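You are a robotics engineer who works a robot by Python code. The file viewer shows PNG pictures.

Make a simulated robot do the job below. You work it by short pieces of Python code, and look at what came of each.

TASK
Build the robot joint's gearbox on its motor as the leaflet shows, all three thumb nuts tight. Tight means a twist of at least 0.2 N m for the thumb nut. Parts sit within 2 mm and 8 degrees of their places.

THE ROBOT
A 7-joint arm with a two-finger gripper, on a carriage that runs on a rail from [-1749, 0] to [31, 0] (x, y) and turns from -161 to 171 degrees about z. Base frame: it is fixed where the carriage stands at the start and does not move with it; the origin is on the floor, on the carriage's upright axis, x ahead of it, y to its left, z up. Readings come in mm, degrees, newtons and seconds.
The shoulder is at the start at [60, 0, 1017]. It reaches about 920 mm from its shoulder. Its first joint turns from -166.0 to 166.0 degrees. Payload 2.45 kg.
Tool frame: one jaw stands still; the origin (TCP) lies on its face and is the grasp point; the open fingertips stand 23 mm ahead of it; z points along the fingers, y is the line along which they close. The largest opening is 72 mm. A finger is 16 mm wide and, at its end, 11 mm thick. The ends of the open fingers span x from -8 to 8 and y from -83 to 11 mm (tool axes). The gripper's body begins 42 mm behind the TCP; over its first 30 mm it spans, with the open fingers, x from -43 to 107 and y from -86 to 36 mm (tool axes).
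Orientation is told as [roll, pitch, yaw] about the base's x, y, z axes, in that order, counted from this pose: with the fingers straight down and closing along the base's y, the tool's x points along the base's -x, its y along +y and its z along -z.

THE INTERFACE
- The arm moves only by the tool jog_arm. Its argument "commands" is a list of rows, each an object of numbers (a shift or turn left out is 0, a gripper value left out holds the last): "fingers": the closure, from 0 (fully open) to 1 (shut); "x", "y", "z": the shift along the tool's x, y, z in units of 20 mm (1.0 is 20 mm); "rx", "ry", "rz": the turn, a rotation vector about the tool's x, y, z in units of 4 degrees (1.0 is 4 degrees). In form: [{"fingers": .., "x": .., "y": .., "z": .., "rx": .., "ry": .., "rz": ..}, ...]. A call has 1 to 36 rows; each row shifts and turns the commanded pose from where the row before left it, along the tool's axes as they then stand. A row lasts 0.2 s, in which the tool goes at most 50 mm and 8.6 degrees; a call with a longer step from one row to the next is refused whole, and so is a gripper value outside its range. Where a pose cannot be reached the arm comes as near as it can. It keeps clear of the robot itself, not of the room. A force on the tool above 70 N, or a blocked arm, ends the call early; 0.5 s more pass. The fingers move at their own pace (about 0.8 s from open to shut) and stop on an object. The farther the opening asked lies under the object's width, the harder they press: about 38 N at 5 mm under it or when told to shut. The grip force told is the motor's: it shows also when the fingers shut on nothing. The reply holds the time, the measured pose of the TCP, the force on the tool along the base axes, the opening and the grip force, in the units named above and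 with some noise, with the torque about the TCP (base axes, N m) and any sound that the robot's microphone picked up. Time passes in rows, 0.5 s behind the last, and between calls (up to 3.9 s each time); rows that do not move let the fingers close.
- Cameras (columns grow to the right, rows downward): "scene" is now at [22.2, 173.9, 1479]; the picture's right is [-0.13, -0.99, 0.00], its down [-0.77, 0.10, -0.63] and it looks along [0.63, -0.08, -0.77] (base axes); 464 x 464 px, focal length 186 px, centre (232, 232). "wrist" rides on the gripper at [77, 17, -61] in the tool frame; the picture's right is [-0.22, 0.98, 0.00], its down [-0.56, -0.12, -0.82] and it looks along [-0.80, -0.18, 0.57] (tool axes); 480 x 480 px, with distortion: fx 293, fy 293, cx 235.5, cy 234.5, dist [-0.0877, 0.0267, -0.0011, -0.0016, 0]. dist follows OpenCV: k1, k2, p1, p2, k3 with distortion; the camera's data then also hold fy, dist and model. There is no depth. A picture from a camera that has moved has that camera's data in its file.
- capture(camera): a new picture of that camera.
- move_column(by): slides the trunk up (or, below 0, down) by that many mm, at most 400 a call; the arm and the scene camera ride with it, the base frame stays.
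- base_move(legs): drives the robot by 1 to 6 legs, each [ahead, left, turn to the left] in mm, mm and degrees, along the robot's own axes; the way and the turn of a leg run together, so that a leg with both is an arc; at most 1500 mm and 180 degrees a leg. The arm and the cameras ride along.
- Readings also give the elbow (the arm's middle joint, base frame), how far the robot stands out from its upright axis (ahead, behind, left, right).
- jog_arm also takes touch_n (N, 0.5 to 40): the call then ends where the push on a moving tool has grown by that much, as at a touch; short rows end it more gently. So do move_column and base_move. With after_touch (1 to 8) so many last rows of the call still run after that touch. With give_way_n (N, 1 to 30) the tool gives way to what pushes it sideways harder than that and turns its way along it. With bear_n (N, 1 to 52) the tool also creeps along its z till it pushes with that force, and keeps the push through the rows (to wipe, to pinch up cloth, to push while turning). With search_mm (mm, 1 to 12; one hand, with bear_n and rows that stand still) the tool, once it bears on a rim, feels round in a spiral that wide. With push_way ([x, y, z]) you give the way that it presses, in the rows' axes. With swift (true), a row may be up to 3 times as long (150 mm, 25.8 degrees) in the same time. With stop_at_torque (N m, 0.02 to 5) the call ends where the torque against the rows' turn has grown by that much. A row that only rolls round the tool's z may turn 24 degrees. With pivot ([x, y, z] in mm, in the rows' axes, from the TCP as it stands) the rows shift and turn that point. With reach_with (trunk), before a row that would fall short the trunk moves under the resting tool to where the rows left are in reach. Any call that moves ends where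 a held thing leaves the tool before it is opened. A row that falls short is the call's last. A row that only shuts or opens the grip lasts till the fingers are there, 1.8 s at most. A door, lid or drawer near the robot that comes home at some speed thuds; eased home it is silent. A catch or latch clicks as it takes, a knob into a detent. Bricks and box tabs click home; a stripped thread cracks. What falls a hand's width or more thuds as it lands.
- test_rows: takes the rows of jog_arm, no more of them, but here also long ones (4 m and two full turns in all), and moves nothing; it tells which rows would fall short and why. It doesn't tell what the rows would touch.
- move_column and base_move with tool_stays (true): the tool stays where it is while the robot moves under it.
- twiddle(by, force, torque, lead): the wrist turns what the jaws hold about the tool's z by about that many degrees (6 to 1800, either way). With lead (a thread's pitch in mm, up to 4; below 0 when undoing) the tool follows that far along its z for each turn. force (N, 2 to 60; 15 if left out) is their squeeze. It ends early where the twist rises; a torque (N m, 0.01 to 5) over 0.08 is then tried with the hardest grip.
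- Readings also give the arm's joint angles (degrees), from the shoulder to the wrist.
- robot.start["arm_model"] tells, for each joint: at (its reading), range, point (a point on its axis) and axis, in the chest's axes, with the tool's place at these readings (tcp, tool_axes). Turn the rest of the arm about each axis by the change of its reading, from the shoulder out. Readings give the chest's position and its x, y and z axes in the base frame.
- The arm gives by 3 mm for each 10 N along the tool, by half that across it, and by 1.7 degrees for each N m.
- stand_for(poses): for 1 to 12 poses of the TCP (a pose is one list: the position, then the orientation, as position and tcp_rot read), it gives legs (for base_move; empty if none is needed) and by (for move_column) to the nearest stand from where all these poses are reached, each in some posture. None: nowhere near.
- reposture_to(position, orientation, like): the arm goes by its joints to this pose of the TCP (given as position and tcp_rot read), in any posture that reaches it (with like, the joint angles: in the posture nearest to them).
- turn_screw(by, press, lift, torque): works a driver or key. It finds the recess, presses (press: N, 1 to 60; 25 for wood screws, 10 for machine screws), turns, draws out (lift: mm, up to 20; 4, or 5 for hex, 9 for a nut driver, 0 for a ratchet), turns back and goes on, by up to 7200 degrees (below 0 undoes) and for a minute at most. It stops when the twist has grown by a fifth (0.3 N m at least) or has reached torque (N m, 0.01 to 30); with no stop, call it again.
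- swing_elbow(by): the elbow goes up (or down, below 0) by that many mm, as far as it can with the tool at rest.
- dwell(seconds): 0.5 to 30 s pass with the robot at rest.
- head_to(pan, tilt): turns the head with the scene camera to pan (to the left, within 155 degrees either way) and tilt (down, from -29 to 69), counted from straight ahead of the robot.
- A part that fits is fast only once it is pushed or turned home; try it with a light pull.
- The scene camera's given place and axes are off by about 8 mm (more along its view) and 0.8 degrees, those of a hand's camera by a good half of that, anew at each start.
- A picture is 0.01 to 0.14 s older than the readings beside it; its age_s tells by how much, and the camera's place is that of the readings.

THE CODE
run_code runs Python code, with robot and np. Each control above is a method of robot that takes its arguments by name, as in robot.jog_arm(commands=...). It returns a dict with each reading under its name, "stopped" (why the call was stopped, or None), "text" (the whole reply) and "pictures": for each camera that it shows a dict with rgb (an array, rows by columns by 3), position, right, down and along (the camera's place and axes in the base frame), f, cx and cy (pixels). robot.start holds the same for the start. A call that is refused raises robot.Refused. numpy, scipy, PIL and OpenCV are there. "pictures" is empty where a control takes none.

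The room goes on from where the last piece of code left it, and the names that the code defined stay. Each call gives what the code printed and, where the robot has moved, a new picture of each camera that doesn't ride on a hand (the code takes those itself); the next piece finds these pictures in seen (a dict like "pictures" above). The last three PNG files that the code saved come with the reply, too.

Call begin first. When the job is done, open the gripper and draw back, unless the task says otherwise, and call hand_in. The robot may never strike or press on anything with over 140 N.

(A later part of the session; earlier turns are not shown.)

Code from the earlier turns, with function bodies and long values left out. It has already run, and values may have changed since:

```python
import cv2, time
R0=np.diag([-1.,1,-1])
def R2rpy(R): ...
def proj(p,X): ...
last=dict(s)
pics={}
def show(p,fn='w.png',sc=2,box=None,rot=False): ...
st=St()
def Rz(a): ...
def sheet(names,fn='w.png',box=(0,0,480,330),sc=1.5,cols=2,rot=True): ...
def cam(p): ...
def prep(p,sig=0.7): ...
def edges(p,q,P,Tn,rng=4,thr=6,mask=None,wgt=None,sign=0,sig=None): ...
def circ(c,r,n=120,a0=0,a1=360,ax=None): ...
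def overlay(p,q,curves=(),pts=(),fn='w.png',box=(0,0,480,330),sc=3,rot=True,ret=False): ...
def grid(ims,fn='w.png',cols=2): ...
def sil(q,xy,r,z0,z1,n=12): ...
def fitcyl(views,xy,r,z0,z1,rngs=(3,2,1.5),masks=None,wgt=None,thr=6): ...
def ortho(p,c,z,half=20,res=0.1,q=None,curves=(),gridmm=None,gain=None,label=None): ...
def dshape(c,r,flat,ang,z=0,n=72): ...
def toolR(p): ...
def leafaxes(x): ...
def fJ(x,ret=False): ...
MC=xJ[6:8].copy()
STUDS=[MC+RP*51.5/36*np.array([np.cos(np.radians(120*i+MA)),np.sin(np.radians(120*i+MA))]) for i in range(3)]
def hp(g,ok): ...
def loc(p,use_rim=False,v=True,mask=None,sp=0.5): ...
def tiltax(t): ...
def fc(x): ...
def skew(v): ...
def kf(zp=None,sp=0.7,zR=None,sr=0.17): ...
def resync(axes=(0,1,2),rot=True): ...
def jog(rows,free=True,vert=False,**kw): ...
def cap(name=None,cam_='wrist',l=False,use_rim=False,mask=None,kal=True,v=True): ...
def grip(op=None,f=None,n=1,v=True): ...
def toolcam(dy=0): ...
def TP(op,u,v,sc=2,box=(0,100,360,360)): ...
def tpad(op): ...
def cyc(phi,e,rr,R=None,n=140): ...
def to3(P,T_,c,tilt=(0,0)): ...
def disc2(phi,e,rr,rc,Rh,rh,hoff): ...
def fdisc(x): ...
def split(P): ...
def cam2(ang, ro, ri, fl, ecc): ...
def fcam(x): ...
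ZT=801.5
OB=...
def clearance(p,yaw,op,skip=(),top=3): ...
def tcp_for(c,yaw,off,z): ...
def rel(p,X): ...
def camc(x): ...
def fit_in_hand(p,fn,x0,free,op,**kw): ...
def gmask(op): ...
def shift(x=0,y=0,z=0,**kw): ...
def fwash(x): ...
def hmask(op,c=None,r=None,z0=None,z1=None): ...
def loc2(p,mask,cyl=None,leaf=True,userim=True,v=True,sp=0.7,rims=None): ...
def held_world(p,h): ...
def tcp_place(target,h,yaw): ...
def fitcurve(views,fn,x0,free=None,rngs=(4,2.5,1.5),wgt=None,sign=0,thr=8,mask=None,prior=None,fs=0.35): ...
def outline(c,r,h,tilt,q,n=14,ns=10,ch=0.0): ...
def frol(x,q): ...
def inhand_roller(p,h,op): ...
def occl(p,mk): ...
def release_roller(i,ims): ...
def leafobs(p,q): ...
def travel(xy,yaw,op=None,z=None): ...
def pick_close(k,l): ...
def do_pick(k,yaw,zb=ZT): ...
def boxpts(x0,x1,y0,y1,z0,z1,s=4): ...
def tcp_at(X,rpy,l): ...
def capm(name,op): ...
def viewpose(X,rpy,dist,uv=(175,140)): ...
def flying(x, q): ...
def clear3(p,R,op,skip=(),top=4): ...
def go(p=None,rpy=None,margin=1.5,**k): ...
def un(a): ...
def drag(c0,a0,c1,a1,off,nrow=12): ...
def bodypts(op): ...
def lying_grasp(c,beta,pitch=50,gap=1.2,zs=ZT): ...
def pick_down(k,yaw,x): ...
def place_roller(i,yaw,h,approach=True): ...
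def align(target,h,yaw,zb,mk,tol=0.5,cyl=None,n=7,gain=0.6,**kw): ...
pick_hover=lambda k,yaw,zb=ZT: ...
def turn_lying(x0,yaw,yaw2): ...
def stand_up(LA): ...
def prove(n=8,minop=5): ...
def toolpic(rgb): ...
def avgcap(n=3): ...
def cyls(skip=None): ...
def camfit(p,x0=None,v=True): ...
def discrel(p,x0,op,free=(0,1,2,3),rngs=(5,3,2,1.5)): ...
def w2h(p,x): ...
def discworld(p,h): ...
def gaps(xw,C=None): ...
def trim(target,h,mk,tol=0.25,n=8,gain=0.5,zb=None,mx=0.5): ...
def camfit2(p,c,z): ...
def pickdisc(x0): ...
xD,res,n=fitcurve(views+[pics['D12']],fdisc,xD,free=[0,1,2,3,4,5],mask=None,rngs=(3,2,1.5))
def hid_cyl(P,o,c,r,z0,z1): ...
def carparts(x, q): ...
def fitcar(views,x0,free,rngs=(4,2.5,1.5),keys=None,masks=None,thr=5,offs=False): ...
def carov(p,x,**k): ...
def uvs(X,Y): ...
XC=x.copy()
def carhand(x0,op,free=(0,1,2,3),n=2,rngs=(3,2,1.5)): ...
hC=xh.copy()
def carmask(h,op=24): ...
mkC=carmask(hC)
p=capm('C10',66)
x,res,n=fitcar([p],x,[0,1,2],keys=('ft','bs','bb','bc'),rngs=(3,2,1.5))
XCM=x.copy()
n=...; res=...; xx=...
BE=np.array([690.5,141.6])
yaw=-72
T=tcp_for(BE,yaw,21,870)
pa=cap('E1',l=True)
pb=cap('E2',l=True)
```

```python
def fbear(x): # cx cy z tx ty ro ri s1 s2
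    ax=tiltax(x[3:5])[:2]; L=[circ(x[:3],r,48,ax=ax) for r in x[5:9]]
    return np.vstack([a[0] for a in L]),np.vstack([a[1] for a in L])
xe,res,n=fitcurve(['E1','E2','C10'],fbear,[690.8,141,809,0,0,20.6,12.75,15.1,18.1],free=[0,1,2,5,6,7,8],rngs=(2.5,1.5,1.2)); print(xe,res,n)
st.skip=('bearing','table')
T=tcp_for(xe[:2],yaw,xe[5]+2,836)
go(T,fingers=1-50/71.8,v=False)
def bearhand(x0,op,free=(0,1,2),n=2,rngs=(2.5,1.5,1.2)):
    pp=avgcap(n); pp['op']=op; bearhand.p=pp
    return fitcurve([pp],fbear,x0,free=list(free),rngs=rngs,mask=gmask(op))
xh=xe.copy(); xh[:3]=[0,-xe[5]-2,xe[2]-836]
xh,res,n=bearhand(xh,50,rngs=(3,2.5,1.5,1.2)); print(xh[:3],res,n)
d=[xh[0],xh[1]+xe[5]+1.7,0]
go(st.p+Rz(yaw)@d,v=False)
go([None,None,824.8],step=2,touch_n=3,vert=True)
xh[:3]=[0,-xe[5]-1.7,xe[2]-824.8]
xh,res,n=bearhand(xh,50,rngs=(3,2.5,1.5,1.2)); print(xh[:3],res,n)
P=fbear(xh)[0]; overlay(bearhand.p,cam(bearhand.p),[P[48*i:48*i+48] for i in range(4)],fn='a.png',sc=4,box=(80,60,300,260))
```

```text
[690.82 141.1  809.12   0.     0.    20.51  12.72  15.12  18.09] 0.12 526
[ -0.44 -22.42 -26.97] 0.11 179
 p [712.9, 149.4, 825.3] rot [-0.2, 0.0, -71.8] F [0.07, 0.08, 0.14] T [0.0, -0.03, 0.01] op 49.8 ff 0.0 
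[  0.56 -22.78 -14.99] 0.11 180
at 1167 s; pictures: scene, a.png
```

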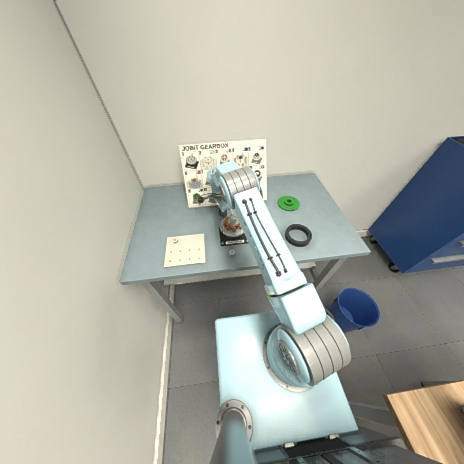

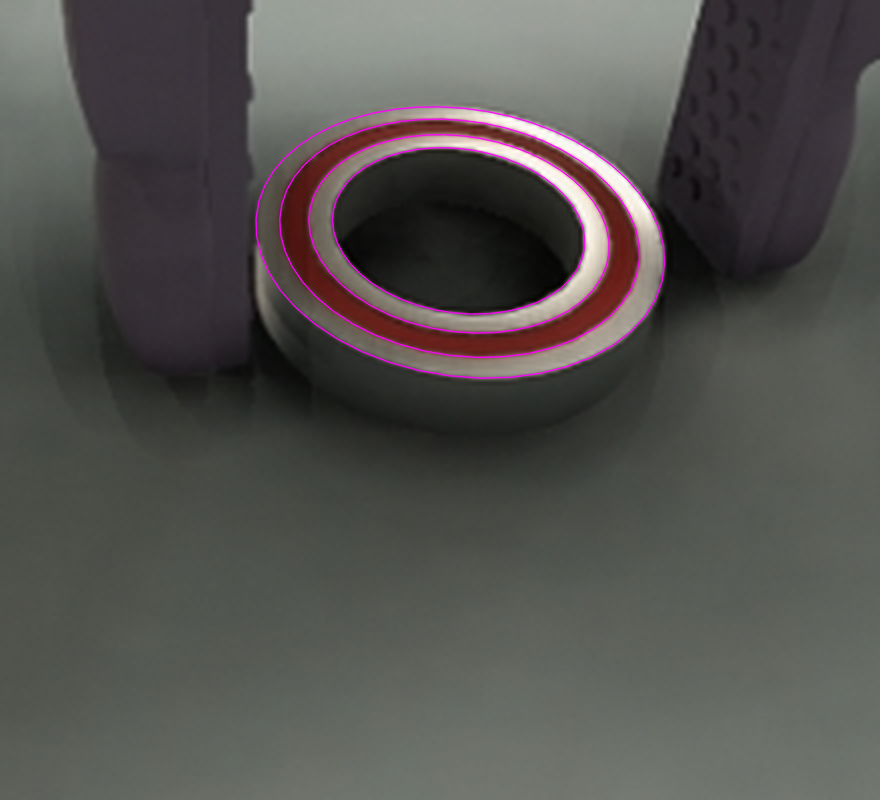

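```python
go(st.p+Rz(yaw)@[0.4,-2.2,0.4],free=False,v=False)
grip(0,n=2)
go(st.p+[0,0,36],step=5,v=True)
prove(6,35)
xh[:3]=[0,-20,-15.4]
xh,res,n=bearhand(xh,40,rngs=(3,2.5,1.5,1.2)); print(xh[:3],res,n)
x2,res,n=bearhand(xh,40,free=(0,1,2,3,4)); print(x2[:3],np.degrees(x2[3:5]),res,n)
hE=xh.copy(); del OB['bearing']; st.skip=()
yawE=-30
tg=XCM[:2].copy(); T=tcp_place([*tg,0],hE,yawE); print(T,clear3([T[0],T[1],924.5],[0,0,yawE],46,skip=('carM','boss')))
go([None,None,960],step=12,v=False)
go([T[0],T[1],960],[0,0,yawE],step=12,astep=4,v=False)
xh,res,n=bearhand(hE,40); print(xh[:3],res,n)
mkE=hmask(40,hE[:2],20.5,hE[2],hE[2]-8)
p=cap('E3'); loc2(p,occl(p,mkE),cyl=cyls()); print(held_world(p,hE)-[*MC,0])
show(p,'a.png',sc=3,box=(40,0,400,330),rot=True)
```

```text
grip 1.000 p [710.0, 147.6, 824.9] rot [-0.1, 0.0, -71.8] F [-0.23, 0.21, -0.03] T [0.01, -0.02, 0.01] op 39.2 ff 36.8 
 p [710.4, 146.8, 861.7] rot [-0.1, -0.1, -71.8] F [-0.39, 0.11, -0.39] T [0.03, -0.03, 0.0] op 39.2 ff 36.7 
hold proved 39.2 36.9
[ -0.33 -19.83 -15.39] 0.12 158
[ -0.4  -19.8  -15.32] [ 0.07 -0.05] 0.11 158
[556.13 121.77  15.39] [(2.3, 'pin1', 'fix'), (2.3, 'pin5', 'mov'), (4.2, 'pin6', 'mov'), (4.7, 'pin2', 'fix')]
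[ -0.34 -19.85 -15.38] 0.17 150
loc2 leaf 79 edges 103 tcp [556.08 121.67 959.36] sd [0.04 0.04 0.03] res 0.44 rpy [ -0.09   0.05 -29.9 ]
[  0.02   0.03 944.  ]
at 1183 s; pictures: scene, a.png
```

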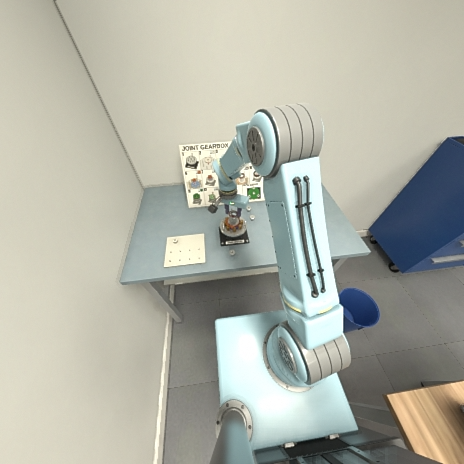

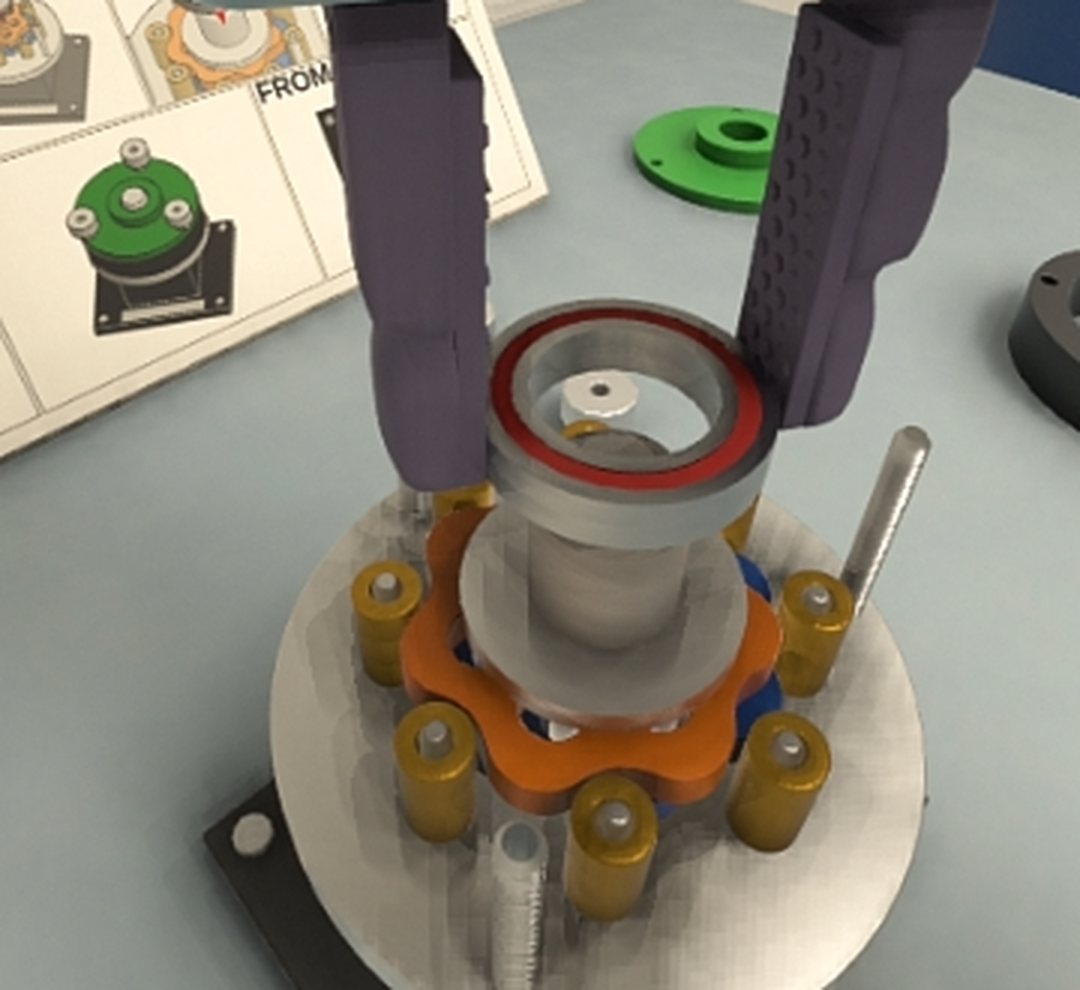

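```python
st.skip=('boss','carM','shaft')
go([None,None,950.5],step=2,v=False)
p,e=trim(tg,hE,mkE,tol=0.4,n=4,gain=0.6)
for z in (945,937,929):
    r=go([None,None,z],step=1,touch_n=3,vert=True,free=False)
    p=cap('E4'); loc2(p,occl(p,mkE),cyl=cyls(),v=False); print(held_world(p,hE)-[*MC,0])
    if r['stopped']: break
show(p,'a.png',sc=3,box=(40,0,400,330),rot=True)
```

```text
trim [-0.33 -0.26] 935.29 [0.2, 0.6, 0.2]
  trim [-0.15  0.4 ] 934.81 [0.7, 0.4, 0.2]
  trim [-0.18  0.42] 934.78 [-0.2, -0.3, -0.5]
  trim [-0.23 -0.22] 935.19 [0.7, -0.2, 0.7]
 p [557.6, 120.6, 945.3] rot [-0.2, 0.1, -30.0] F [0.04, 0.71, -0.14] T [0.04, 0.0, 0.02] op 39.2 ff 36.9 
[  0.01  -0.09 930.14]
 p [555.7, 122.0, 936.6] rot [-0.2, 0.1, -30.0] F [0.16, -0.1, -0.25] T [0.03, 0.01, -0.02] op 39.2 ff 36.6 
[  0.1   -0.14 921.83]
 p [555.9, 122.0, 928.6] rot [-0.2, 0.1, -30.0] F [0.09, 0.0, -0.49] T [0.01, 0.02, 0.0] op 39.2 ff 37.0 
[  0.35  -0.14 913.74]
at 1193 s; pictures: scene, a.png
```

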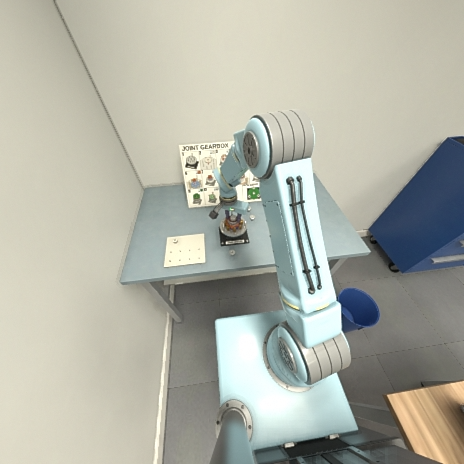

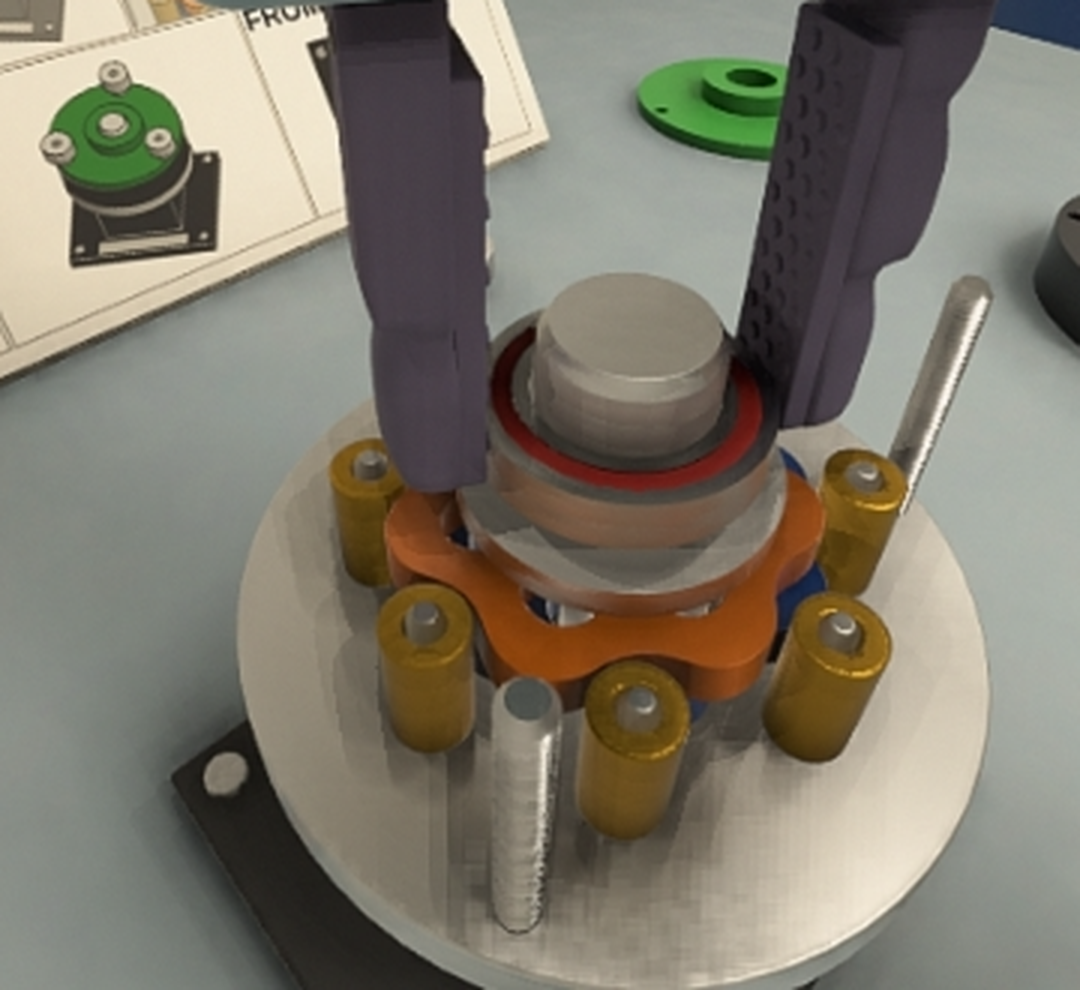

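```python
r=go([st.p[0]-0.1,st.p[1]+0.45,923],step=0.8,touch_n=3,vert=True,free=False,margin=0.3)
p=cap('E5'); loc2(p,occl(p,mkE),cyl=cyls(),v=False); print(held_world(p,hE)-[*MC,0])
grip(46,n=2)
shift(y=1.6,free=False,v=False,margin=0.3)
go([None,None,957],step=5,v=False,margin=0.3)
OB['bearM']=(MC[0],MC[1],20.8,909.4); st.skip=()
go([st.p[0]-10,st.p[1]+10,958],[0,0,-19],fingers=1-66/71.8,v=False)
p=capm('E6',66)
q=cam(p); mk=gmask(66); cv2.fillConvexPoly(mk,cv2.convexHull(np.round(proj(q,np.vstack([circ([*MC,z],r_,30)[0] for z,r_ in ((910,13.3),(925.5,13))]))).astype(np.int32)),1)
x0=xe.copy(); x0[:3]=[*MC,909.1]
xE,res,n=fitcurve([p],fbear,x0,free=[0,1,2],mask=mk,rngs=(2.5,1.5,1.2)); print(xE[:2]-MC,xE[2],res,n)
x,res,n=fitcar([p],XCM,[0,1],keys=('bt','bc','fb'),rngs=(3,2,1.5)); print(x[:2]-MC,x[2],res,n)
P=fbear(xE)[0]; overlay(p,q,[P[:48]],fn='a.png',sc=4,box=(80,20,300,220))
```

```text
p [556.5, 121.8, 923.9] rot [-0.2, 0.1, -30.0] F [0.2, -0.8, 0.4] T [0.0, -0.02, -0.02] op 39.2 ff 37.0 stopped in row 8: the force on the tool changed by as much as was asked; the commanded pose now lies on the row's line, as far along as the tool got
[  0.22  -0.1  908.91]
grip 0.359 p [556.5, 121.8, 923.9] rot [-0.2, 0.1, -30.0] F [0.03, 0.07, -0.14] T [-0.01, -0.03, -0.03] op 46.3 ff 0.1 
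loc2 leaf 95 edges 114 tcp [546.82 133.23 957.78] sd [0.04 0.03 0.03] res 0.4 rpy [ -0.08   0.09 -19.01]
[ 0.01 -0.49] 908.8179480392041 0.23 91
[0.18 0.14] 901.1835411101171 0.41 47
at 1200 s; pictures: scene, a.png
```

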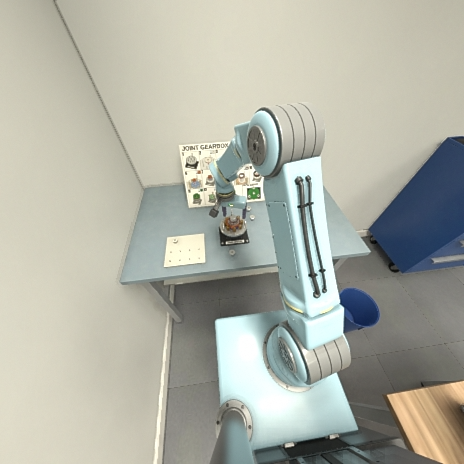

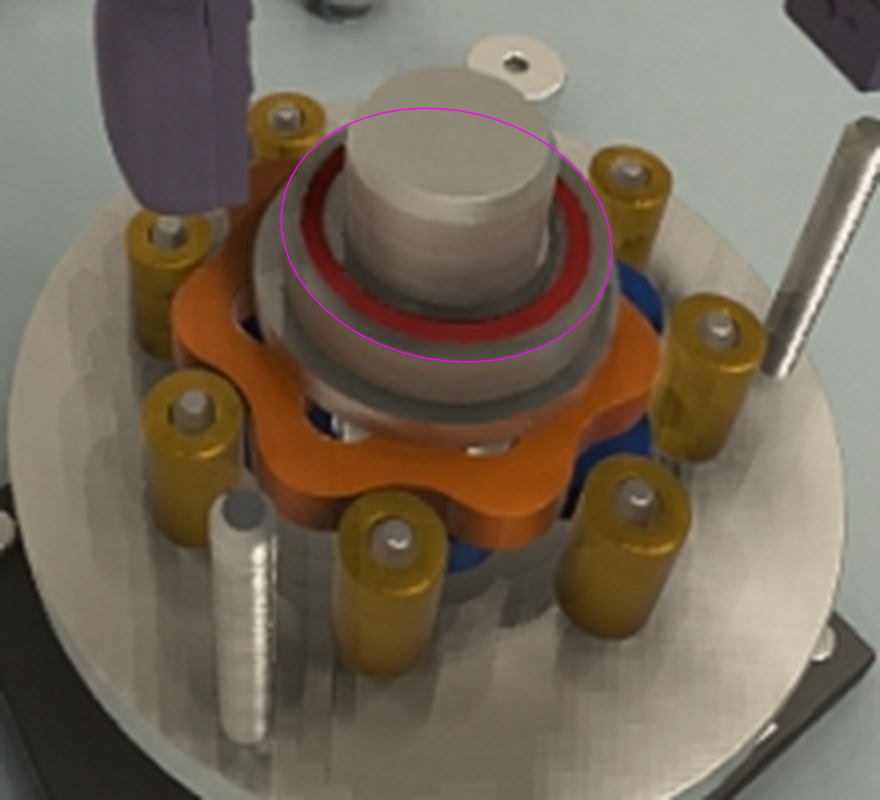

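```python
RC=np.array([497.7,-185.3])
names=[]
go([None,None,978],v=False)
for i,yaw in enumerate((-20,40,100)):
    T=viewpose([*RC,815],[0,0,yaw],200,uv=(150,120))
    print(T,clear3(T,[0,0,yaw],71))
    if i==0: travel(T[:2],yaw,op=71)
    go(T,[0,0,yaw],v=False)
    p=cap('H%d'%i,l=True); names.append('H%d'%i)
sheet(names,'a.png',box=(0,0,330,330),sc=2,cols=3)
```

```text
[ 509.4  -127.87  912.74] [(89.0, 'table', 'fix'), (89.0, 'table', 'mov'), (151.2, 'table', 'cam'), (153.2, 'table', 'body')]
loc n 21 0 tcp [ 509.29 -128.65  911.31] d [-0.1  -0.59 -1.19] sd [0.25 0.05 0.07] res 0.32 rpy [  0.1    0.2  -20.11]
[ 453.81 -146.45  912.74] [(89.0, 'table', 'fix'), (89.0, 'table', 'mov'), (151.2, 'table', 'cam'), (153.2, 'table', 'body')]
loc n 15 0 tcp [ 453.58 -146.3   912.96] d [-0.03  0.01  0.16] sd [0.32 0.15 0.14] res 0.24 rpy [-0.06  0.12 40.07]
[ 442.11 -203.88  912.74] [(89.0, 'table', 'fix'), (89.0, 'table', 'mov'), (151.2, 'table', 'cam'), (153.2, 'table', 'body')]
loc n 0 0 tcp [ 442.55 -204.14  913.3 ] d [0. 0. 0.] sd [0.5 0.5 0.5] res None rpy [ -0.13   0.32 100.06]
at 1208 s; pictures: scene, a.png
```

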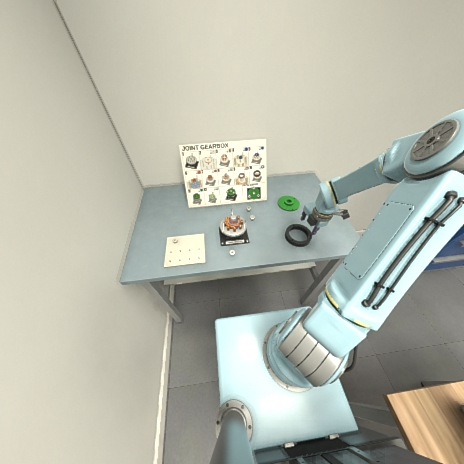

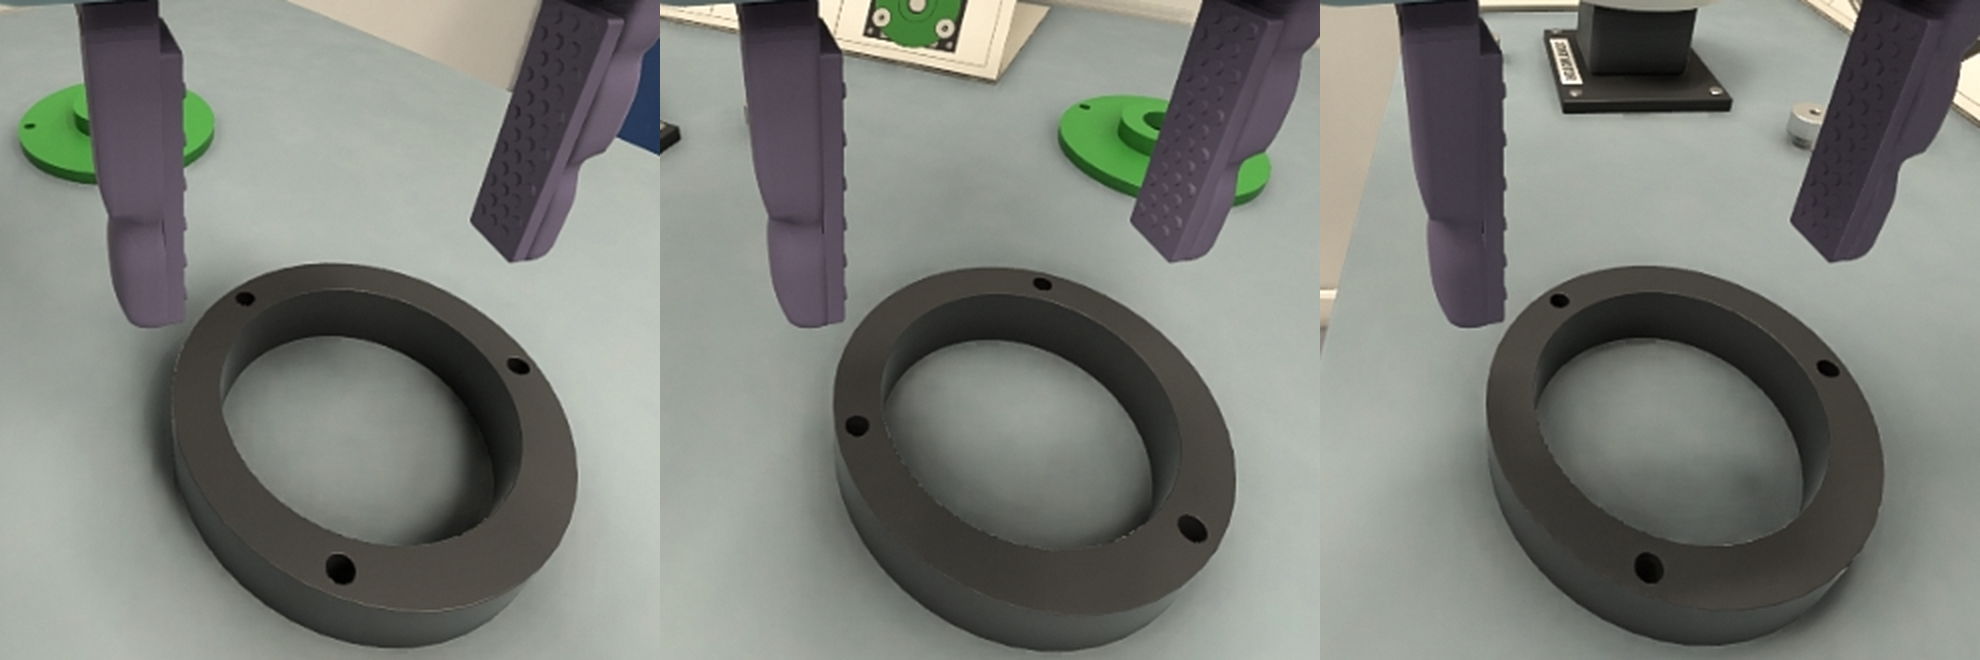

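```python
def fring(x): # cx cy z phi tx ty ro ri Rh rh
    a=np.exp(1j*np.linspace(0,2*np.pi,90,endpoint=False)); b=np.exp(1j*np.linspace(0,2*np.pi,20,endpoint=False))
    P=[x[6]*a,x[7]*a];T_=[1j*a,-1j*a]
    for k in range(3): P.append(x[8]*np.exp(1j*np.radians(x[3]+120*k))+x[9]*b); T_.append(-1j*b)
    return to3(np.concatenate(P),np.concatenate(T_),x[:3],x[4:6])
def rsplit(P): return [P[:90],P[90:180],P[180:200],P[200:220],P[220:240]]
x0=[497.7,-185.3,826,8.2,0,0,57.4,42.8,51.3,3.4]
xr,res,n=fitcurve(['H0','H1','H2'],fring,x0,free=[0,1,2,3,6,7,9],rngs=(4,3,2,1.5),thr=5); print(xr,res,n)
xr,res,n=fitcurve(['H0','H1','H2'],fring,xr,free=[0,1,2,3,6,7,8,9],rngs=(2,1.5),thr=5); print(xr,res,n)
for k in ('H0','H1','H2'):
    x,res,n=fitcurve([k],fring,xr,free=[0,1,3,6,7,8,9],rngs=(2,1.5),thr=5); print(k,x,res,n)
grid([overlay(pics[k],cam(k),rsplit(fring(xr)[0])+[(circ([*xr[:2],ZT],xr[7],90)[0],(0,255,0))],box=(30,0,260,210),sc=3.6,ret=True) for k in ('H0','H1')],'a.png')
```

```text
[ 496.72 -185.45  827.      7.35    0.      0.     57.42   43.28   51.3     3.28] 0.26 682
[ 496.7  -185.44  827.03    7.33    0.      0.     57.41   43.27   51.19    3.29] 0.26 682
H0 [ 496.84 -185.38  827.03    7.29    0.      0.     57.41   43.3    51.19    3.32] 0.13 230
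H1 [ 496.8  -185.55  827.03    7.35    0.      0.     57.51   43.29   51.25    3.32] 0.15 225
H2 [ 496.11 -185.4   827.03    7.35    0.      0.     57.35   43.25   51.11    3.33] 0.14 224
at 1208 s; pictures: a.png
```

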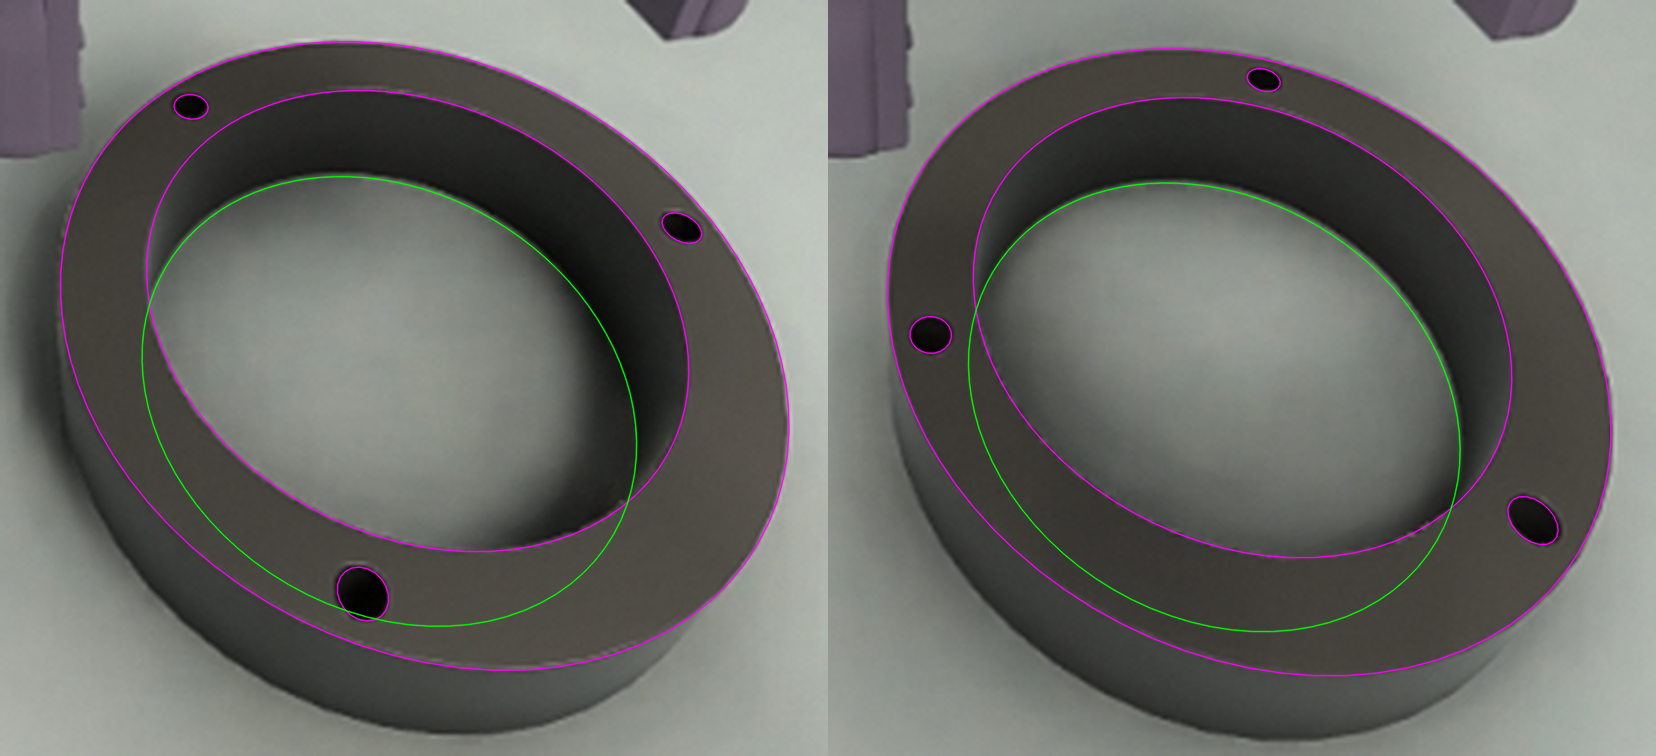

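```python
xr[:2]=[496.8,-185.45]; xr[8]=51.25
yaw=xr[3]+67.5-90
T=tcp_for(xr[:2],yaw,xr[6]+2.5,862)
go([None,None,915],[0,0,40],v=False)
go([T[0],T[1],890],[0,0,yaw],fingers=1-24/71.8,v=False)
st.skip=('ring',)
go(T,step=10,v=False)
def ringhand(x0,op,free=(0,1,2,3),n=2,rngs=(2.5,1.5,1.2),fn=None):
    pp=avgcap(n); pp['op']=op; ringhand.p=pp
    return fitcurve([pp],fn or fring,x0,free=list(free),rngs=rngs,mask=gmask(op),thr=5)
xh=xr.copy(); xh[:4]=[0,-xr[6]-2.5,xr[2]-862,22.5]
xh,res,n=ringhand(xh,24,rngs=(5,3,2,1.5)); print(xh[:4],res,n)
go(st.p+Rz(yaw)@[xh[0],xh[1]+xr[6]+2.5,xh[2]+6.2],step=3,touch_n=3,vert=True)
xh[:3]=[0,-xr[6]-2.5,-6.2]
xh,res,n=ringhand(xh,24,rngs=(5,3,2,1.5)); print(xh[:4],res,n)
overlay(ringhand.p,cam(ringhand.p),rsplit(fring(xh)[0]),fn='a.png',sc=3,box=(0,30,330,330))
```

```text
[ -0.13 -59.68 -35.26  22.43] 0.16 182
 p [512.9, -127.0, 833.9] rot [0.0, 0.1, -15.0] F [-0.2, -0.28, -0.04] T [-0.01, -0.02, -0.02] op 24.4 ff 0.1 
[ -0.44 -59.12  -6.48  22.35] 0.17 131
at 1217 s; pictures: scene, a.png
```

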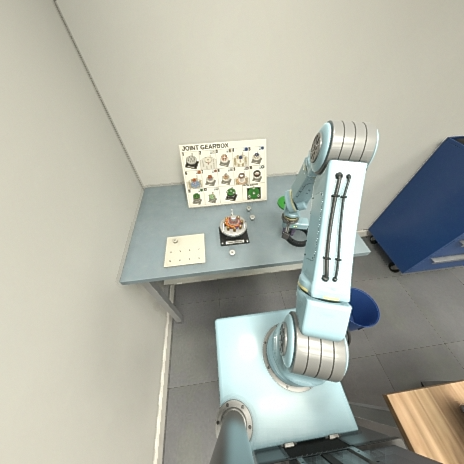

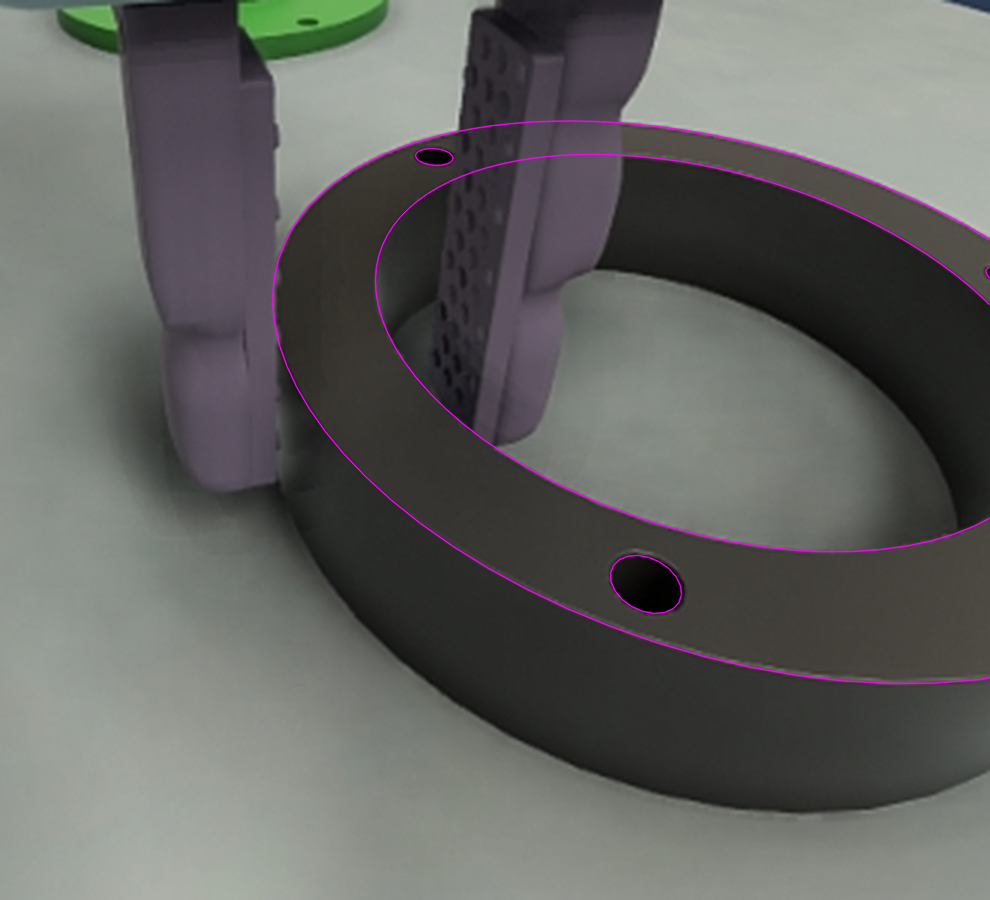

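```python
go(st.p+Rz(yaw)@[-0.4,-1.8,0],free=False,v=False)
grip(0,n=2)
xh[:2]=[0,-57]
xh,res,n=ringhand(xh,14.5,free=(0,1,2,3,4,5),rngs=(3,2,1.5)); print(xh[:4],np.degrees(xh[4:6]),res,n)
go(st.p+[0,0,12],step=3,v=True,settle=3)
xh,res,n=ringhand(xh,14.5,free=(0,1,2,3,4,5),rngs=(5,3,2,1.5)); print(xh[:4],np.degrees(xh[4:6]),res,n)
go(st.p+[0,0,24],step=4,v=True)
prove(5,10)
xh,res,n=ringhand(xh,14.5,free=(0,1,2,3,4,5),rngs=(3,2,1.5)); print(xh[:4],np.degrees(xh[4:6]),res,n)
overlay(ringhand.p,cam(ringhand.p),rsplit(fring(xh)[0]),fn='a.png',sc=3,box=(0,30,330,330))
```

```text
grip 1.000 p [511.5, -129.8, 834.1] rot [0.0, 0.1, -15.1] F [-0.26, -0.24, 0.18] T [0.12, -0.05, 0.01] op 14.4 ff 37.7 
[ -0.37 -57.02  -6.61  22.69] [-0.02  0.1 ] 0.13 113
 p [512.0, -129.6, 845.9] rot [0.1, 0.1, -15.0] F [0.13, 0.09, -2.96] T [0.15, -0.03, 0.03] op 14.2 ff 38.2 
[ -0.4  -56.86  -6.51  22.69] [0.09 0.13] 0.14 112
 p [512.6, -129.3, 869.2] rot [0.1, 0.1, -15.0] F [0.02, 0.54, -2.81] T [0.2, -0.06, 0.04] op 14.2 ff 38.0 
hold proved 14.2 37.9
[ -0.41 -56.82  -6.5   22.75] [0.1  0.02] 0.15 114
at 1227 s; pictures: scene, a.png
```

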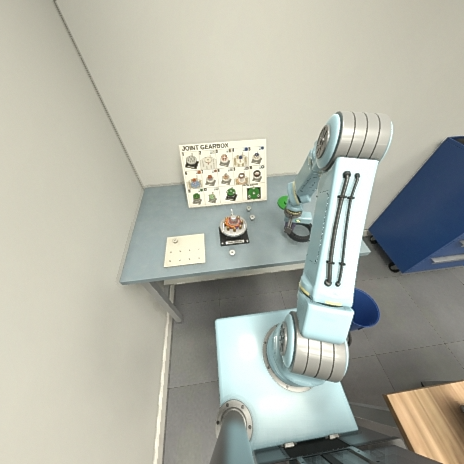

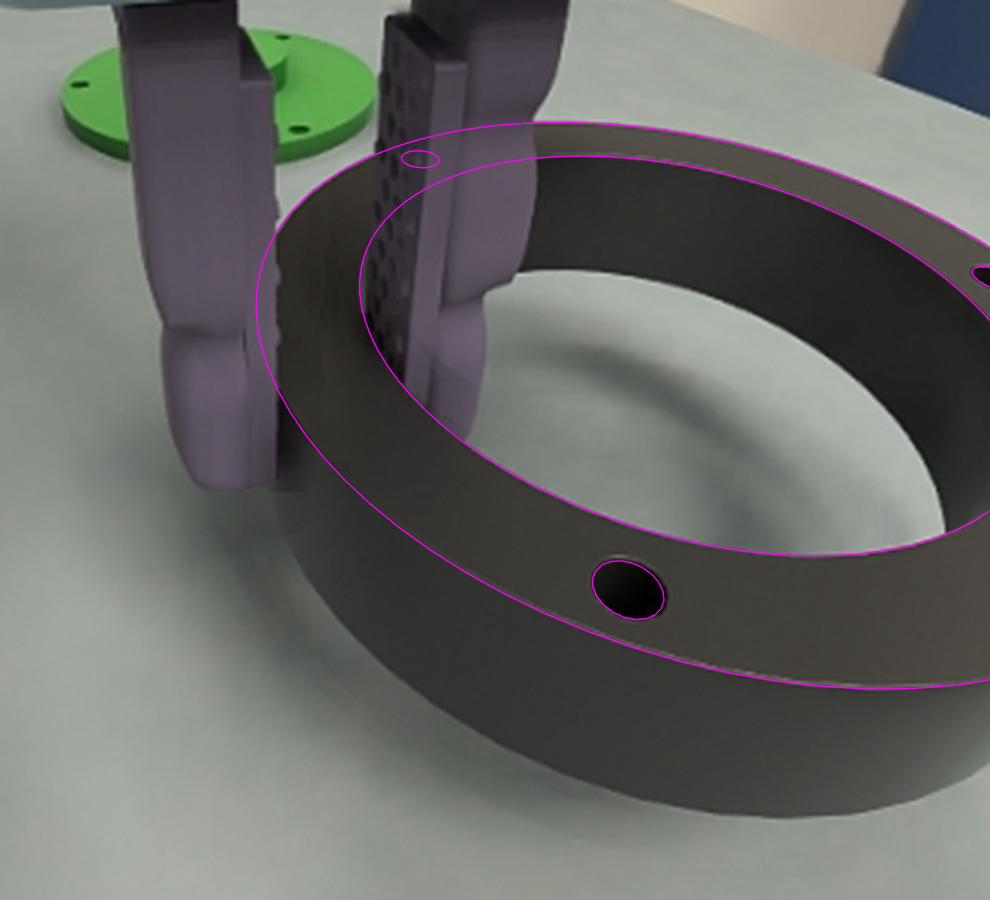

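```python
hR=xh.copy(); del OB['ring']; st.skip=()
STA=np.mean([(np.degrees(np.arctan2(s[1]-MC[1],s[0]-MC[0]))-120*k+180)%360-180 for k,s in enumerate(STUDS)]); print(STA)
yawR=STA-hR[3]
T=tcp_place([*MC,0],hR,yawR); print(T,yawR)
go([None,None,968],step=10,v=False)
go([T[0],T[1],968],[0,0,yawR],step=10,astep=2,v=False)
xh,res,n=ringhand(hR,14.5,free=(0,1,2,3,4,5),rngs=(3,2,1.5)); print(xh[:4],np.degrees(xh[4:6]),res,n)
def ringmask(h,op=14.5,hgt=25.5):
    m=gmask(op); q=toolcam()
    for a in range(0,360,6):
        P=np.array([[h[0]+r_*np.cos(np.radians(a+da)),h[1]+r_*np.sin(np.radians(a+da)),z] for r_ in (h[7]-1,h[6]+1) for da in (0,6.5) for z in (h[2]+.5,h[2]-hgt-.5)])@R0
        d=(P-q['position']); 
        if (abs(d@q['right']/(d@q['along']))>1.3).any(): continue
        cv2.fillConvexPoly(m,cv2.convexHull(np.round(proj(q,P)).astype(np.int32)),1)
    return m
mkR=ringmask(hR)
def inner(p,mk):
    m=mk.copy(); cv2.fillConvexPoly(m,cv2.convexHull(np.round(proj(cam(p),np.vstack([circ([*MC,z],r_,30)[0] for z,r_ in ((880,34),(897,34),(909,21),(926,13))]))).astype(np.int32)),1); return m
def ringerr(p,h,hgt=25.5):
    "bottom hole centres minus studs"
    e1,e2,n=tiltax(h[4:6]); out=[]
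    for k in range(3):
        a=np.radians(h[3]+120*k); P=h[:3]+h[8]*(np.cos(a)*e1+np.sin(a)*e2)-hgt*n
        w=held_world(p,P); out.append(np.r_[w[:2]-np.array(STUDS[k][:2]),w[2]])
    return np.array(out)
go([None,None,960],step=3)
p=cap('H5'); loc2(p,inner(p,occl(p,mkR)),cyl=cyls()); print(ringerr(p,hR))
overlay(p,cam(p),[circ([s[0],s[1],924],3,24)[0] for s in STUDS],pts=p['edges'],fn='a.png',sc=2.5)
```

```text
0.09131152960955546
[568.14 156.87   6.5 ] -22.659876598392483
[ -2.56 -56.79  -4.81  20.53] [ 0.48 -0.12] 0.35 45
 p [566.7, 157.6, 959.0] rot [-0.1, 0.1, -22.6] F [0.13, 0.09, -3.32] T [0.11, -0.07, 0.0] op 14.2 ff 37.6 
loc2 leaf 84 edges 74 tcp [567.9  157.39 960.39] sd [0.05 0.03 0.04] res 0.58 rpy [ -0.16   0.16 -22.75]
[[ -0.56   0.43 928.27]
 [ -0.37   0.49 928.64]
 [ -0.52   0.62 928.74]]
at 1237 s; pictures: scene, a.png
```

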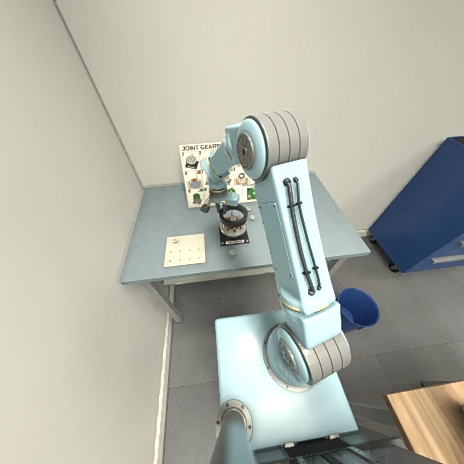

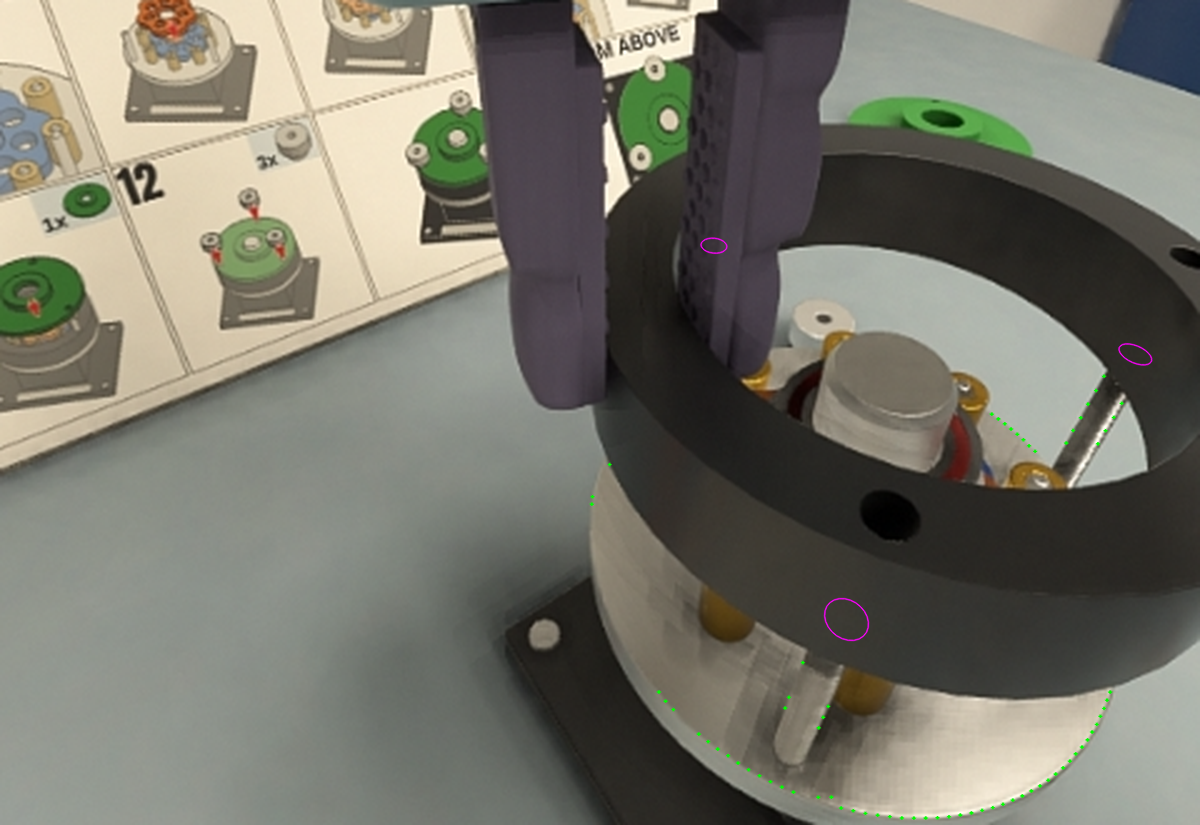

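```python
pp=avgcap(4); pp['op']=14.5
best=[]
for dx in (-6,-3,0):
    for dp in (-4,-2,0):
        x0=hR.copy(); x0[0]+=dx; x0[3]+=dp
        x,res,n=fitcurve([pp],fring,x0,free=[0,1,2,3,4,5],rngs=(8,5,3,2,1.5),mask=gmask(14.5),thr=3)
        best.append((n/(res+0.1),x,res,n)); print(x[:4],np.degrees(x[4:6]),res,n)
xh=max(best,key=lambda b:b[0])[1]
P=fring(xh)[0]; e1,e2,nn=tiltax(xh[4:6])
pp2=dict(pp); pp2['rgb']=(255*(pp['rgb']/255.)**0.6).astype(np.uint8)
overlay(pp2,cam(pp),rsplit(P)+[(P[:90]-25.5*nn,(0,255,0)),(P[90:180]-25.5*nn,(0,255,0))],fn='a.png',sc=3.5,box=(0,30,330,330))
```

```text
[ -0.36 -56.88 -11.83  22.8 ] [ 0.47 -0.53] 0.24 127
[ -1.48 -57.28  -7.87  21.58] [-0.91  3.07] 0.44 86
[ -4.03 -56.37  -6.1   22.26] [1.96 2.77] 0.27 53
[ -1.56 -57.23  -7.82  21.54] [-0.83  3.08] 0.42 83
[ -1.48 -57.25  -7.86  21.59] [-0.89  3.06] 0.48 87
[ -1.57 -57.22  -7.8   21.54] [-0.83  3.07] 0.42 83
[ -5.01 -55.42  -2.43  15.7 ] [ 1.15 -1.64] 0.4 56
[ -4.98 -55.44  -2.46  18.41] [ 1.12 -1.63] 0.44 57
[ -6.23 -55.48  -1.72  19.81] [ 0.96 -2.47] 0.4 50
at 1237 s; pictures: a.png
```

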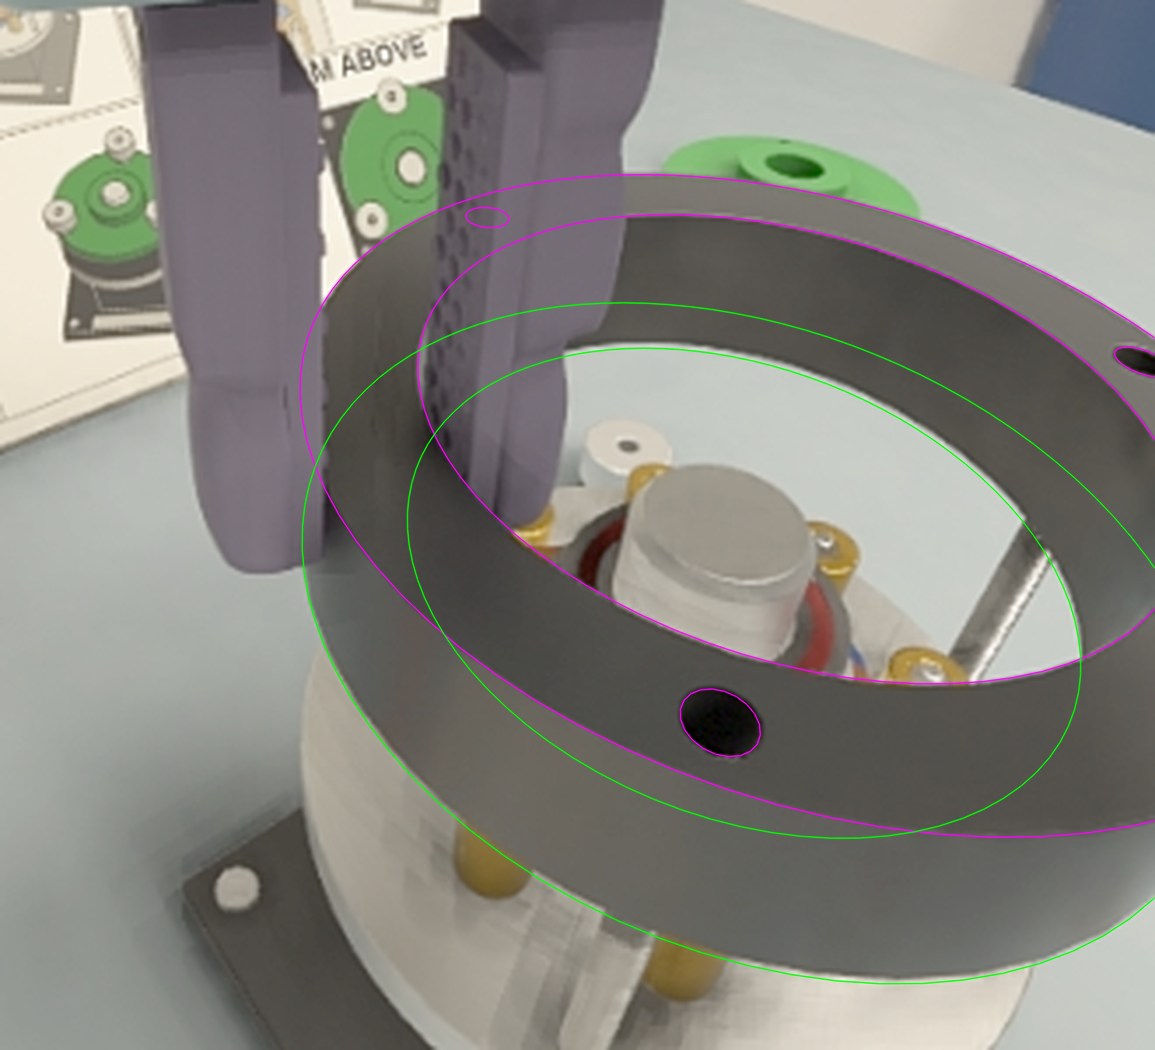

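```python
def fring2(x):
    P,T_=fring(x); e1,e2,nn=tiltax(x[4:6])
    a=circ(x[:3]-x[10]*nn,x[6],24,95,200,ax=(e1,e2)); b=circ(x[:3]-x[10]*nn,x[7],24,-110,5,ax=(e1,e2))
    return np.vstack([P,a[0],b[0]]),np.vstack([T_,a[1],b[1]])
x0=np.r_[xh,25.2]
x,res,n=fitcurve([pp],fring2,x0,free=[0,1,2,3,4,5,10],rngs=(2,1.5),mask=gmask(14.5),thr=3); print(x,np.degrees(x[4:6]),res,n)
hR=x.copy(); HG=x[10]
mkR=ringmask(hR)
p=cap('H6'); loc2(p,inner(p,occl(p,mkR)),cyl=cyls()); print(ringerr(p,hR,HG))
```

```text
[ -0.3  -56.9  -11.87  22.8    0.01  -0.01  57.41  43.27  51.25   3.29  24.63] [ 0.36 -0.53] 0.18 172
loc2 leaf 84 edges 70 tcp [567.9  157.4  960.39] sd [0.05 0.03 0.04] res 0.55 rpy [ -0.16   0.16 -22.75]
[[ -0.52   0.62 923.74]
 [ -0.38   0.61 924.62]
 [ -0.45   0.75 923.78]]
at 1237 s; pictures: none, as the robot has not moved
```

```python
def want(h,target,phi):
    e1,e2,nn=tiltax(h[4:6]); Rm=np.stack([e1,e2,nn],1)@Rz(h[3]); U=Rz(phi)@Rm.T
    return np.array(target,float)-U@h[:3],U@R0
def ringlook(h,fit=True):
    if fit:
        h,res,n=(lambda pp:fitcurve([pp],fring2,h,free=[0,1,2,3,4,5],rngs=(3,2,1.5),mask=gmask(14.5),thr=3))(avgcap(2)); print(' hand',h[:4],np.degrees(h[4:6]),res,n)
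        assert n>120 and res<0.3
    p=cap('H7'); loc2(p,inner(p,occl(p,ringmask(h))),cyl=cyls(),v=False); E=ringerr(p,h,HG); print(' err',E.round(2).tolist(),R2rpy(toolR(p)),last['wrist_force'])
    return h,p,E
st.skip=('stud0','stud1','stud2','boss')
P_,R_=want(hR,[*MC,926.3+HG],STA); print(P_,R2rpy(R_))
go(st.p+[0,0,2],v=False,settle=1)
go(P_,R_,step=2)
hR,p,E=ringlook(hR)
```

```text
[568.09 157.1  962.29] [ -0.53  -0.36 -22.71]
 p [568.6, 157.2, 963.1] rot [-0.4, -0.5, -22.6] F [0.21, 0.02, -3.23] T [0.18, -0.05, -0.01] op 14.2 ff 37.4 
 hand [ -0.27 -56.9  -11.91  22.84] [ 0.35 -0.49] 0.16 171
 err [[-0.45, -0.07, 926.52], [-0.54, -0.49, 926.36], [-0.14, -0.36, 926.45]] [ -0.51  -0.46 -22.48] [-0.1, 0.0, -4.0]
at 1239 s; pictures: scene
```

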